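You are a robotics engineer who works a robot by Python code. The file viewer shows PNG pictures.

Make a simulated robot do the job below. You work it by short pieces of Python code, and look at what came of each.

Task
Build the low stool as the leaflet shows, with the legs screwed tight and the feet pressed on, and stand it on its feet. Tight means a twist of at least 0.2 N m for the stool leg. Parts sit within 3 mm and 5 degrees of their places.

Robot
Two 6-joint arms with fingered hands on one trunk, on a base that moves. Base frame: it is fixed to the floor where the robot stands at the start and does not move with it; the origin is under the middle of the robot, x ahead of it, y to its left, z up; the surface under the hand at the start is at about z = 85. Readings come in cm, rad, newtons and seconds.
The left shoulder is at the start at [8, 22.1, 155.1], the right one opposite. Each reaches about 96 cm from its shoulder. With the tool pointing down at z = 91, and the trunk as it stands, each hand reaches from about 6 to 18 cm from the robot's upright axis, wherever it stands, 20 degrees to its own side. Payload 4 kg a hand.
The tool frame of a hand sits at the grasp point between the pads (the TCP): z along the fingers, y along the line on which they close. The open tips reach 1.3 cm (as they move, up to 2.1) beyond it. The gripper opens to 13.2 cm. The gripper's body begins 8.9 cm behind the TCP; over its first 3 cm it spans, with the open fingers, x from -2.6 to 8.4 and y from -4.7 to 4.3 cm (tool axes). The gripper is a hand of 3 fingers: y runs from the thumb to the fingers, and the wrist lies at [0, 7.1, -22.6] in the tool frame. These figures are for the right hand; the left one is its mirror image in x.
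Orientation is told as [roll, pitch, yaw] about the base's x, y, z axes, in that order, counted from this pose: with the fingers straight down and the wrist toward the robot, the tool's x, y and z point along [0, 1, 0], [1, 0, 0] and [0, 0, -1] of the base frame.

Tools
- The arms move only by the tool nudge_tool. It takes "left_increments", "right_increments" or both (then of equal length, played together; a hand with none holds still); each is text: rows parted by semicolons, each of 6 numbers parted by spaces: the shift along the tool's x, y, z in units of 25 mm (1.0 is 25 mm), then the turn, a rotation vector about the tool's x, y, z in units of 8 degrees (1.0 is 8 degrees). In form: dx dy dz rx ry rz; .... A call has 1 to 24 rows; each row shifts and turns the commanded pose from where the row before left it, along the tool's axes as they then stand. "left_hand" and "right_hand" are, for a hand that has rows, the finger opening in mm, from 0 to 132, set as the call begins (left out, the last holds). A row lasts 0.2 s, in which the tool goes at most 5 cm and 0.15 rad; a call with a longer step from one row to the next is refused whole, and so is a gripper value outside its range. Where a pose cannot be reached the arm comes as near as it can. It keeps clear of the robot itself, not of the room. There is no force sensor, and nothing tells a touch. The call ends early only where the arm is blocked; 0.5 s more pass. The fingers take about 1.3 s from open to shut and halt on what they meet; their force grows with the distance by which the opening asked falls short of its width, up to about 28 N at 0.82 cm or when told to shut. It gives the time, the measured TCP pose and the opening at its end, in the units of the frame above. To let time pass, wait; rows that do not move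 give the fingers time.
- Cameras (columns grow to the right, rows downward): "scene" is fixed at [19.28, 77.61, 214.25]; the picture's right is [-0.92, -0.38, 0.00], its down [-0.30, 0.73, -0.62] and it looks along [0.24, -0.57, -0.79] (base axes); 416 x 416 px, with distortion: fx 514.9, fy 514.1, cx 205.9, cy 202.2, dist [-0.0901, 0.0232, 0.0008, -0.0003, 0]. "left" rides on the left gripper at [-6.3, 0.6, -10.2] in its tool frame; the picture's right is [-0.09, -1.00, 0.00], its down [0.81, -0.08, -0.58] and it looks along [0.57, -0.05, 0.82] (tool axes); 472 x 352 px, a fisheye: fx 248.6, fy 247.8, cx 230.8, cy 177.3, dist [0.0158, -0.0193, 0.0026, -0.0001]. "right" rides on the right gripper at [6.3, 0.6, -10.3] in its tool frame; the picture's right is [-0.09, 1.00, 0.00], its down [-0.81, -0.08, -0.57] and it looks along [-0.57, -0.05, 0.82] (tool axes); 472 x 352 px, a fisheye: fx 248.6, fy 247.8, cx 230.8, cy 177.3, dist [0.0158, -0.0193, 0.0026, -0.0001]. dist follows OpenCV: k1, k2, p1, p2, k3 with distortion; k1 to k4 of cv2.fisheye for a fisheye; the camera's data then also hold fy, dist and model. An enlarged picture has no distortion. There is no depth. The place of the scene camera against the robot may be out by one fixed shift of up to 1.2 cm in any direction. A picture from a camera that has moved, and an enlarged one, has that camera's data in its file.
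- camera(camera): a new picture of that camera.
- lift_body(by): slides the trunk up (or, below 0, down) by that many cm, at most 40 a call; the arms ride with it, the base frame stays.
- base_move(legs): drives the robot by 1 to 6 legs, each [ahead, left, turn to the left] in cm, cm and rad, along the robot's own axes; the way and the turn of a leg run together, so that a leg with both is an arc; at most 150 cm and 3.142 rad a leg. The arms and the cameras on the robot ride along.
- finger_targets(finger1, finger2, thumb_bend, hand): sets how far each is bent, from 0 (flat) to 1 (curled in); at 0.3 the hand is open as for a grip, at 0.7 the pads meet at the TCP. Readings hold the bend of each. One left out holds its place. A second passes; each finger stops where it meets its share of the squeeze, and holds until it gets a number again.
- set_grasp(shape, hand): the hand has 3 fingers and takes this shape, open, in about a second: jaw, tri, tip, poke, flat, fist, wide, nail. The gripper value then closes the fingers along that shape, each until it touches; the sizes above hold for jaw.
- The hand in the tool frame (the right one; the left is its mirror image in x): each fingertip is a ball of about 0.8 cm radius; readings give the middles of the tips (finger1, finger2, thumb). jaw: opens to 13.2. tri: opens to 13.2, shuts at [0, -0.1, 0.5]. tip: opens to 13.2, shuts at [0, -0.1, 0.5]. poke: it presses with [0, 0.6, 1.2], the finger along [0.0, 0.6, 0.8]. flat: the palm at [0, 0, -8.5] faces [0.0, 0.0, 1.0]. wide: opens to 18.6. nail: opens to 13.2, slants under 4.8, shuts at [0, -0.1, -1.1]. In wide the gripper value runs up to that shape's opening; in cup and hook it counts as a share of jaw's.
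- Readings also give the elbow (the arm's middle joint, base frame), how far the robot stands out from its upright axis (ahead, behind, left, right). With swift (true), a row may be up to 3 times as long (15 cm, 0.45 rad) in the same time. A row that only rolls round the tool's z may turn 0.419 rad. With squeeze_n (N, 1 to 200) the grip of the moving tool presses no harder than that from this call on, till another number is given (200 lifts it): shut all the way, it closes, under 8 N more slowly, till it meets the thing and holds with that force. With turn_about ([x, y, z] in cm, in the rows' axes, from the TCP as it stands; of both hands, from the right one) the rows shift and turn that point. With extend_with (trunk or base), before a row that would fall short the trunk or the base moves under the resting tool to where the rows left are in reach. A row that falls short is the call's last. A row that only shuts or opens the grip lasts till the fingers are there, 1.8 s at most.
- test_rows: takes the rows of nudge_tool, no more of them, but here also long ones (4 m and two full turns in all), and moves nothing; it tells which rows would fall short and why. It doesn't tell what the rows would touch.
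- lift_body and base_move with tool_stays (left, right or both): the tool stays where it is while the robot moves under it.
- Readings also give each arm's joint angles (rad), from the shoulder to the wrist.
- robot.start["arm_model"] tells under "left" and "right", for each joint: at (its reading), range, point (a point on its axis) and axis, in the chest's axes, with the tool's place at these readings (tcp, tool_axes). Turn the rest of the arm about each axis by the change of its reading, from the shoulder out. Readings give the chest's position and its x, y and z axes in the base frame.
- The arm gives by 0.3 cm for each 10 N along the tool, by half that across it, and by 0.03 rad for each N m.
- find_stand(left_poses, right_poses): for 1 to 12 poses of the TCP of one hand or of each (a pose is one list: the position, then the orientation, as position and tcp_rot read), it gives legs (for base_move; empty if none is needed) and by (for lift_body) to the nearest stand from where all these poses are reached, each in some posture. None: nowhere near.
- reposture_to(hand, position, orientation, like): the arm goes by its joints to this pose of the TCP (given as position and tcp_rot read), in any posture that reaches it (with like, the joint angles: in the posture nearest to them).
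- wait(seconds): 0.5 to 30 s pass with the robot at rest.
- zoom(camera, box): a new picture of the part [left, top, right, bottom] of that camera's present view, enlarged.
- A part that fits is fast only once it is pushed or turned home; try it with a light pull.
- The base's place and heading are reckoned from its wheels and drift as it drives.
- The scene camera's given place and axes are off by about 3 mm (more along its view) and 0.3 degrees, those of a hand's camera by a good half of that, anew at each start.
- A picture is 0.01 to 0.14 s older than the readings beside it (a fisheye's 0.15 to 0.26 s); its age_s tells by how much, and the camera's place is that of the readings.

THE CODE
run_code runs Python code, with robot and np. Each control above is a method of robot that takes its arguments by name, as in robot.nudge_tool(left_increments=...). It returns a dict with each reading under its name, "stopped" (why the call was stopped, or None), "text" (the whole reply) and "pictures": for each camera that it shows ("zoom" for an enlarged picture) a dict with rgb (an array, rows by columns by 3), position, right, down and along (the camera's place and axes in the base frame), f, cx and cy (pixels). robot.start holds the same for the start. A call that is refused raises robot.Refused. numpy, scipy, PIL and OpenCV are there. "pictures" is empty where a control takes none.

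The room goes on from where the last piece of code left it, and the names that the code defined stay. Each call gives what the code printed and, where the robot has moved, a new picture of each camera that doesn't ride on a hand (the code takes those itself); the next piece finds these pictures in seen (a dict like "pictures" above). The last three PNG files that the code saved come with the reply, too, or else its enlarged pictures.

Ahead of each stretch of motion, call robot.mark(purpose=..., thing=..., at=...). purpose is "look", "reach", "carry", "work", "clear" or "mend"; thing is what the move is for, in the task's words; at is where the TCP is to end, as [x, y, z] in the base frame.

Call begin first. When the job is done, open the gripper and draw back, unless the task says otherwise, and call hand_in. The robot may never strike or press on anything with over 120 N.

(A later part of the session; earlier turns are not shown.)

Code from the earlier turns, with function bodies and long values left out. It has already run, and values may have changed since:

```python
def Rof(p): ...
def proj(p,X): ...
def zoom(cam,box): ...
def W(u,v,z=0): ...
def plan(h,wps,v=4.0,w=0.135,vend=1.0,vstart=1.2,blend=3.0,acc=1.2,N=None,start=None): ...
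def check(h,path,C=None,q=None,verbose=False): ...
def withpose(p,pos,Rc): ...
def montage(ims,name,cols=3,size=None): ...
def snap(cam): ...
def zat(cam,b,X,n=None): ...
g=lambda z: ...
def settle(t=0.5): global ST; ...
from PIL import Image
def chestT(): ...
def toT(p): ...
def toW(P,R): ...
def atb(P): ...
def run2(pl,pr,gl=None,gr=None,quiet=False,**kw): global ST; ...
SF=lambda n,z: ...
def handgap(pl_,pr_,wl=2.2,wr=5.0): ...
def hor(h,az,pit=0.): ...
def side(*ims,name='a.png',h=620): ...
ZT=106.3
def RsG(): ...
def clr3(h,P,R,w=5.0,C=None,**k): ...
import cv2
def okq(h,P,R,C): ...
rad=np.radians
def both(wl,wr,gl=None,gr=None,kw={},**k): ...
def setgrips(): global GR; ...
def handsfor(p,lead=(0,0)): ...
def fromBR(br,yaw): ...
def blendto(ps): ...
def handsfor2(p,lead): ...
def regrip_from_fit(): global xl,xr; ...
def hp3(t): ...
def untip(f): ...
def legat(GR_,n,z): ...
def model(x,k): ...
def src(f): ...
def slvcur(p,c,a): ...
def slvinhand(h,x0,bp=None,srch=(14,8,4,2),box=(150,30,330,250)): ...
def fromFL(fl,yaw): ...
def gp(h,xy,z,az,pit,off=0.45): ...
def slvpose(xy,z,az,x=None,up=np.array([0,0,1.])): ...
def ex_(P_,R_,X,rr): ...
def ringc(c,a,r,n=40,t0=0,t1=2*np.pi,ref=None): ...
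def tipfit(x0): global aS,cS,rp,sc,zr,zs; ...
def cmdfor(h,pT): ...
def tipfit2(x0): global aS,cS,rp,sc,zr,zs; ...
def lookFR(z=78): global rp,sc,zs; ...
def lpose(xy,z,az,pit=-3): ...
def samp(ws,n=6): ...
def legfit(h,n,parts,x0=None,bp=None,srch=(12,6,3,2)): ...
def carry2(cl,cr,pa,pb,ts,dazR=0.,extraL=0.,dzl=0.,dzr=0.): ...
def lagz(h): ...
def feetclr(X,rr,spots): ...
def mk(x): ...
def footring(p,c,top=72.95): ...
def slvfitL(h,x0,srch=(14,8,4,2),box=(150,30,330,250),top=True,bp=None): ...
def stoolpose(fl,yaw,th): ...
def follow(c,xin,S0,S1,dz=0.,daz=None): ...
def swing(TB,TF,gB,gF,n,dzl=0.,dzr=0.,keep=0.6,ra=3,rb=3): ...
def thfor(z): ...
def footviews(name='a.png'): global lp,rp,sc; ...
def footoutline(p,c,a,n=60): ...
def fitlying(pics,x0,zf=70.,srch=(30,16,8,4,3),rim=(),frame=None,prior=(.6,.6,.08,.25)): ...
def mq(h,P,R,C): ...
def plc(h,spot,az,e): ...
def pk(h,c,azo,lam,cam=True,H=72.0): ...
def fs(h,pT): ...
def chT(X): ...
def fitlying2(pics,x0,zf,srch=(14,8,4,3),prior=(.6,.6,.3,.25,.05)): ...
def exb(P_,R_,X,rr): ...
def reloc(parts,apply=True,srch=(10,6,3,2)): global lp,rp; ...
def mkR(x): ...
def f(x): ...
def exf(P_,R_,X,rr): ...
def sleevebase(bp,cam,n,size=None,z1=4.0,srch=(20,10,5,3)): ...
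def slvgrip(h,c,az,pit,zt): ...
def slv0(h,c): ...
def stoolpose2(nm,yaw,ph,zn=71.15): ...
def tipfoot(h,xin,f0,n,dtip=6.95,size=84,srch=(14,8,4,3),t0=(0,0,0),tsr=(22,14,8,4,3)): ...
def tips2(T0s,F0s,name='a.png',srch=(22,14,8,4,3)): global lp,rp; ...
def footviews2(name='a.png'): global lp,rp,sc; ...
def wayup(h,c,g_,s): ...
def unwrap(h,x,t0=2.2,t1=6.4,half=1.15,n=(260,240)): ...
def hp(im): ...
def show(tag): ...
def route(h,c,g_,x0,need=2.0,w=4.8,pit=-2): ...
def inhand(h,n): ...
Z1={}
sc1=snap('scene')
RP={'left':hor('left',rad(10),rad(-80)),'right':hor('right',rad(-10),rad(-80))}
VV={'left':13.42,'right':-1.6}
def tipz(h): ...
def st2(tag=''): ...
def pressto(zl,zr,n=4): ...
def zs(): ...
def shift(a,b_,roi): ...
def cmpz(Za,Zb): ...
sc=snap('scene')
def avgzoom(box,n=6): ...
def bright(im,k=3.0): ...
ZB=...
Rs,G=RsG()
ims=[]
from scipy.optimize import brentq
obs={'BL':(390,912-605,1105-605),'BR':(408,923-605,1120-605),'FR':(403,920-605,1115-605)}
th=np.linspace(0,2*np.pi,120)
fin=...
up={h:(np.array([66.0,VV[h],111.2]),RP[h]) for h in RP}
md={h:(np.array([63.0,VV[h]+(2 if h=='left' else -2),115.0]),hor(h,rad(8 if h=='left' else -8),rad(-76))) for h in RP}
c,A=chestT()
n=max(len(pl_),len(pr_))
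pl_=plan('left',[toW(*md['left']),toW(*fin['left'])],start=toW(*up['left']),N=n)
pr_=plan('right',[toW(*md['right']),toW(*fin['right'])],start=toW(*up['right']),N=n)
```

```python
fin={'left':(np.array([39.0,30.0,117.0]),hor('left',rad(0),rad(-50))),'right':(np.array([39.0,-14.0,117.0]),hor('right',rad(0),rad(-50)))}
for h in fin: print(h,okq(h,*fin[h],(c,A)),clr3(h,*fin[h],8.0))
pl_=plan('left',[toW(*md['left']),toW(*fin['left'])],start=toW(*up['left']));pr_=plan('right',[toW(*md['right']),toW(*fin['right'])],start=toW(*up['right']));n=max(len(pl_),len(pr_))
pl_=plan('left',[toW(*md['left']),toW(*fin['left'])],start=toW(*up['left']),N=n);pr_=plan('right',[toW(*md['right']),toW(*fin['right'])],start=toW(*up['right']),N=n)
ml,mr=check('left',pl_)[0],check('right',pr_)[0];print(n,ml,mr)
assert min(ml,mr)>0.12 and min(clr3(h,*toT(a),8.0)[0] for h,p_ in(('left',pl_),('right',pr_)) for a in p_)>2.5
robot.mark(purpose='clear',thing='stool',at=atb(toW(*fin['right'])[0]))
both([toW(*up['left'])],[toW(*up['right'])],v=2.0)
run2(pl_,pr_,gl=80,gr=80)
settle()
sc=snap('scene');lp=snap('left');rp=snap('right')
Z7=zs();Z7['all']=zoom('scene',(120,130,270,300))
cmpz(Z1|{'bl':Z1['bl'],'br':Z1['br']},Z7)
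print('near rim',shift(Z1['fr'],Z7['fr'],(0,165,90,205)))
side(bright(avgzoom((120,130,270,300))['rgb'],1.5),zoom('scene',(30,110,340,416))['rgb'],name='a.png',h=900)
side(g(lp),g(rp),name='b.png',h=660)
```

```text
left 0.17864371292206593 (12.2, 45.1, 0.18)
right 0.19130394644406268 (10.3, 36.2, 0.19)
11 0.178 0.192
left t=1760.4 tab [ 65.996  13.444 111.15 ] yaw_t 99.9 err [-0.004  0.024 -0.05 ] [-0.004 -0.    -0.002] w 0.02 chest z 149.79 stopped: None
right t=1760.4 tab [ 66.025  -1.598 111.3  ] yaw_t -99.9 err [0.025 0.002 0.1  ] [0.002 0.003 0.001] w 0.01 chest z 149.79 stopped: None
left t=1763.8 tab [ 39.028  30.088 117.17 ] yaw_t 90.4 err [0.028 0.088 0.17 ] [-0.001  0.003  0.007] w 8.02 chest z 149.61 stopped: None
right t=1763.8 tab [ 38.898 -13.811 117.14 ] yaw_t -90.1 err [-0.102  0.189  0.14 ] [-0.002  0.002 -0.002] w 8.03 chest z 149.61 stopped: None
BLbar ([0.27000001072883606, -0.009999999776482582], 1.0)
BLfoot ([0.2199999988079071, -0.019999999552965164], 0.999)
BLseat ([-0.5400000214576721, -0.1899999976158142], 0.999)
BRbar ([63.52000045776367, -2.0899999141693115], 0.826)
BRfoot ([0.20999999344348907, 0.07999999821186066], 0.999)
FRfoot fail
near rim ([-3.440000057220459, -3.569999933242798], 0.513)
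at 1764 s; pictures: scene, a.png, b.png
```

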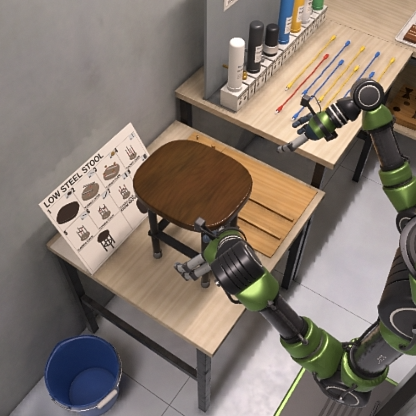

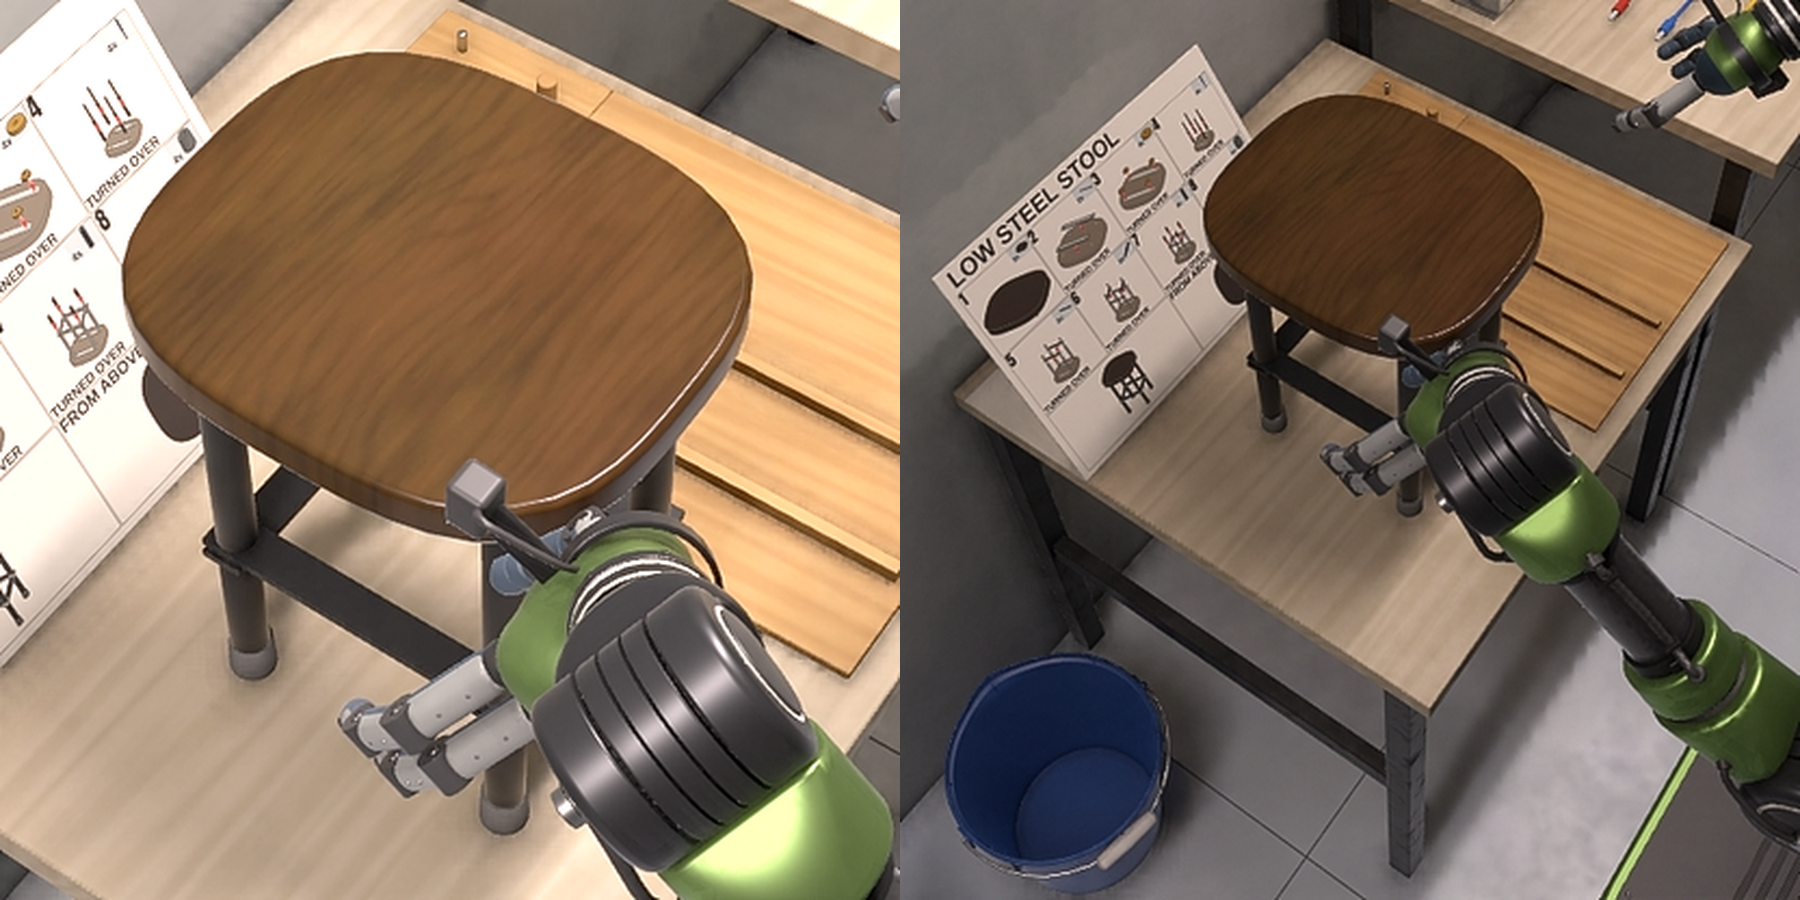

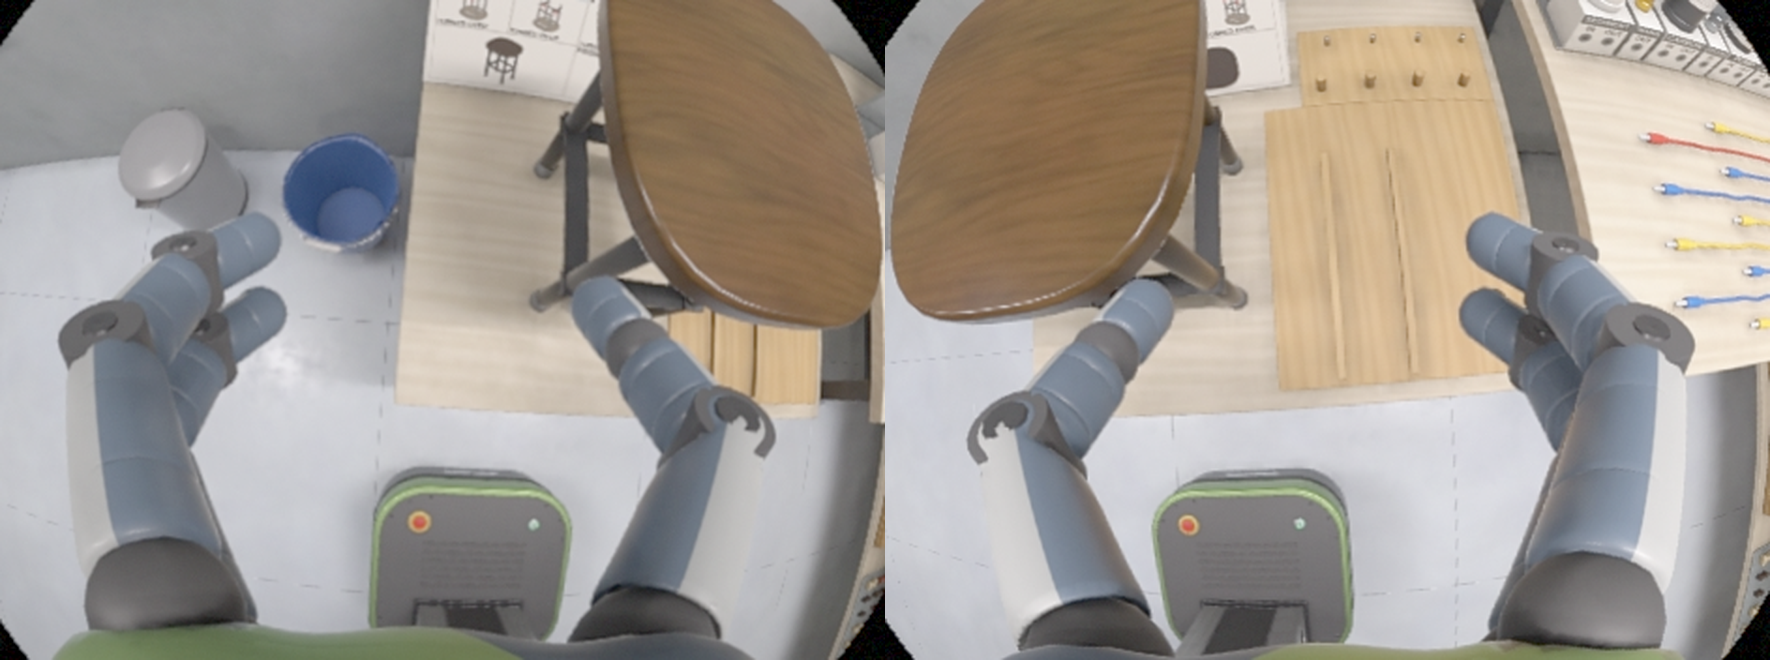

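```python
Rs,G=RsG();ims=[]
for cam,b_,n in (('right',rp,'FL'),('right',rp,'FR'),('left',lp,'BL'),('left',lp,'BR')):
    t=G+Rs@SF(n,ZT);p=zat(cam,b_,W(t[0],t[1],78),60);ims.append(bright(p['rgb'].astype(np.float32),1.25))
ims.append(zoom('left',(238,2,298,62))['rgb']);ims.append(zoom('scene',(85,215,130,260))['rgb'])
montage(ims,'a.png',3,600)
```

```text
at 1764 s; pictures: a.png
```

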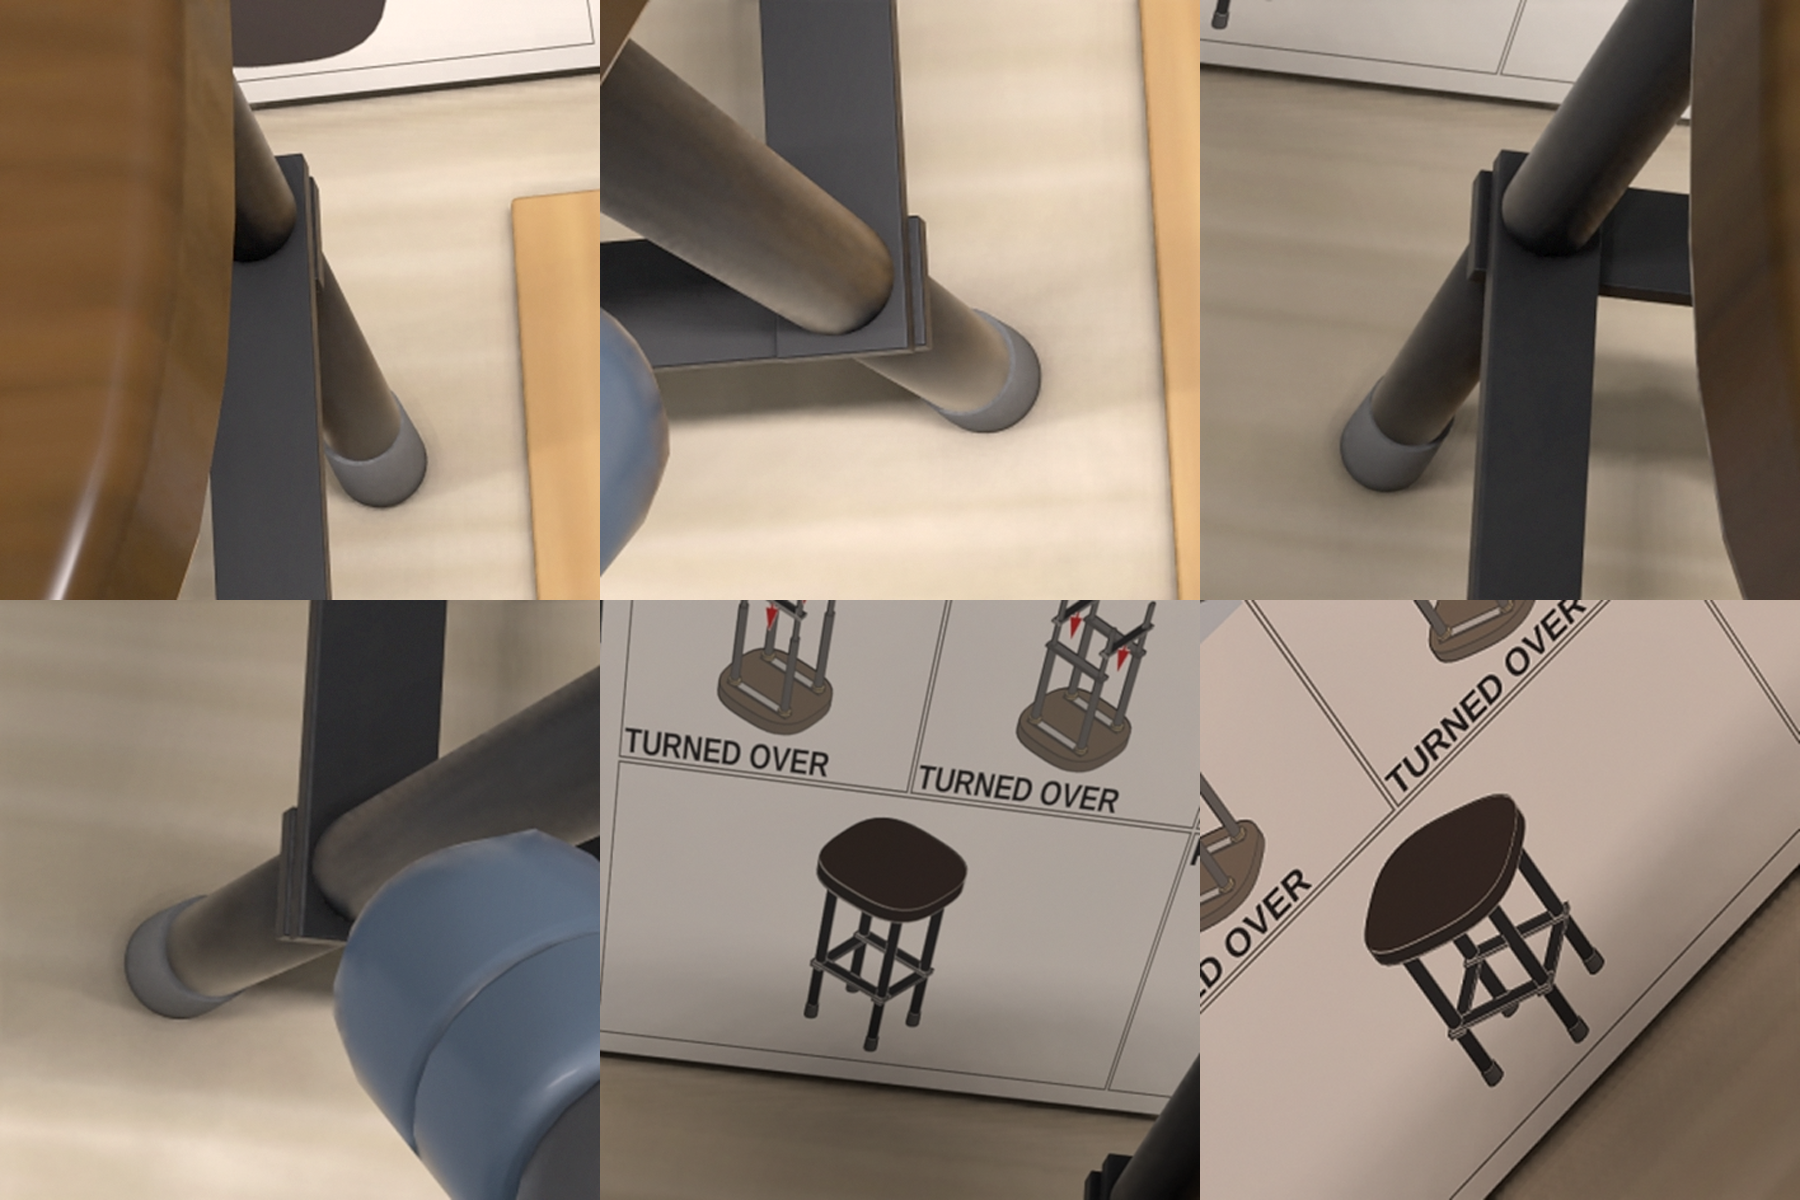

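Request:
hand_in()

```text
Handed in.
```

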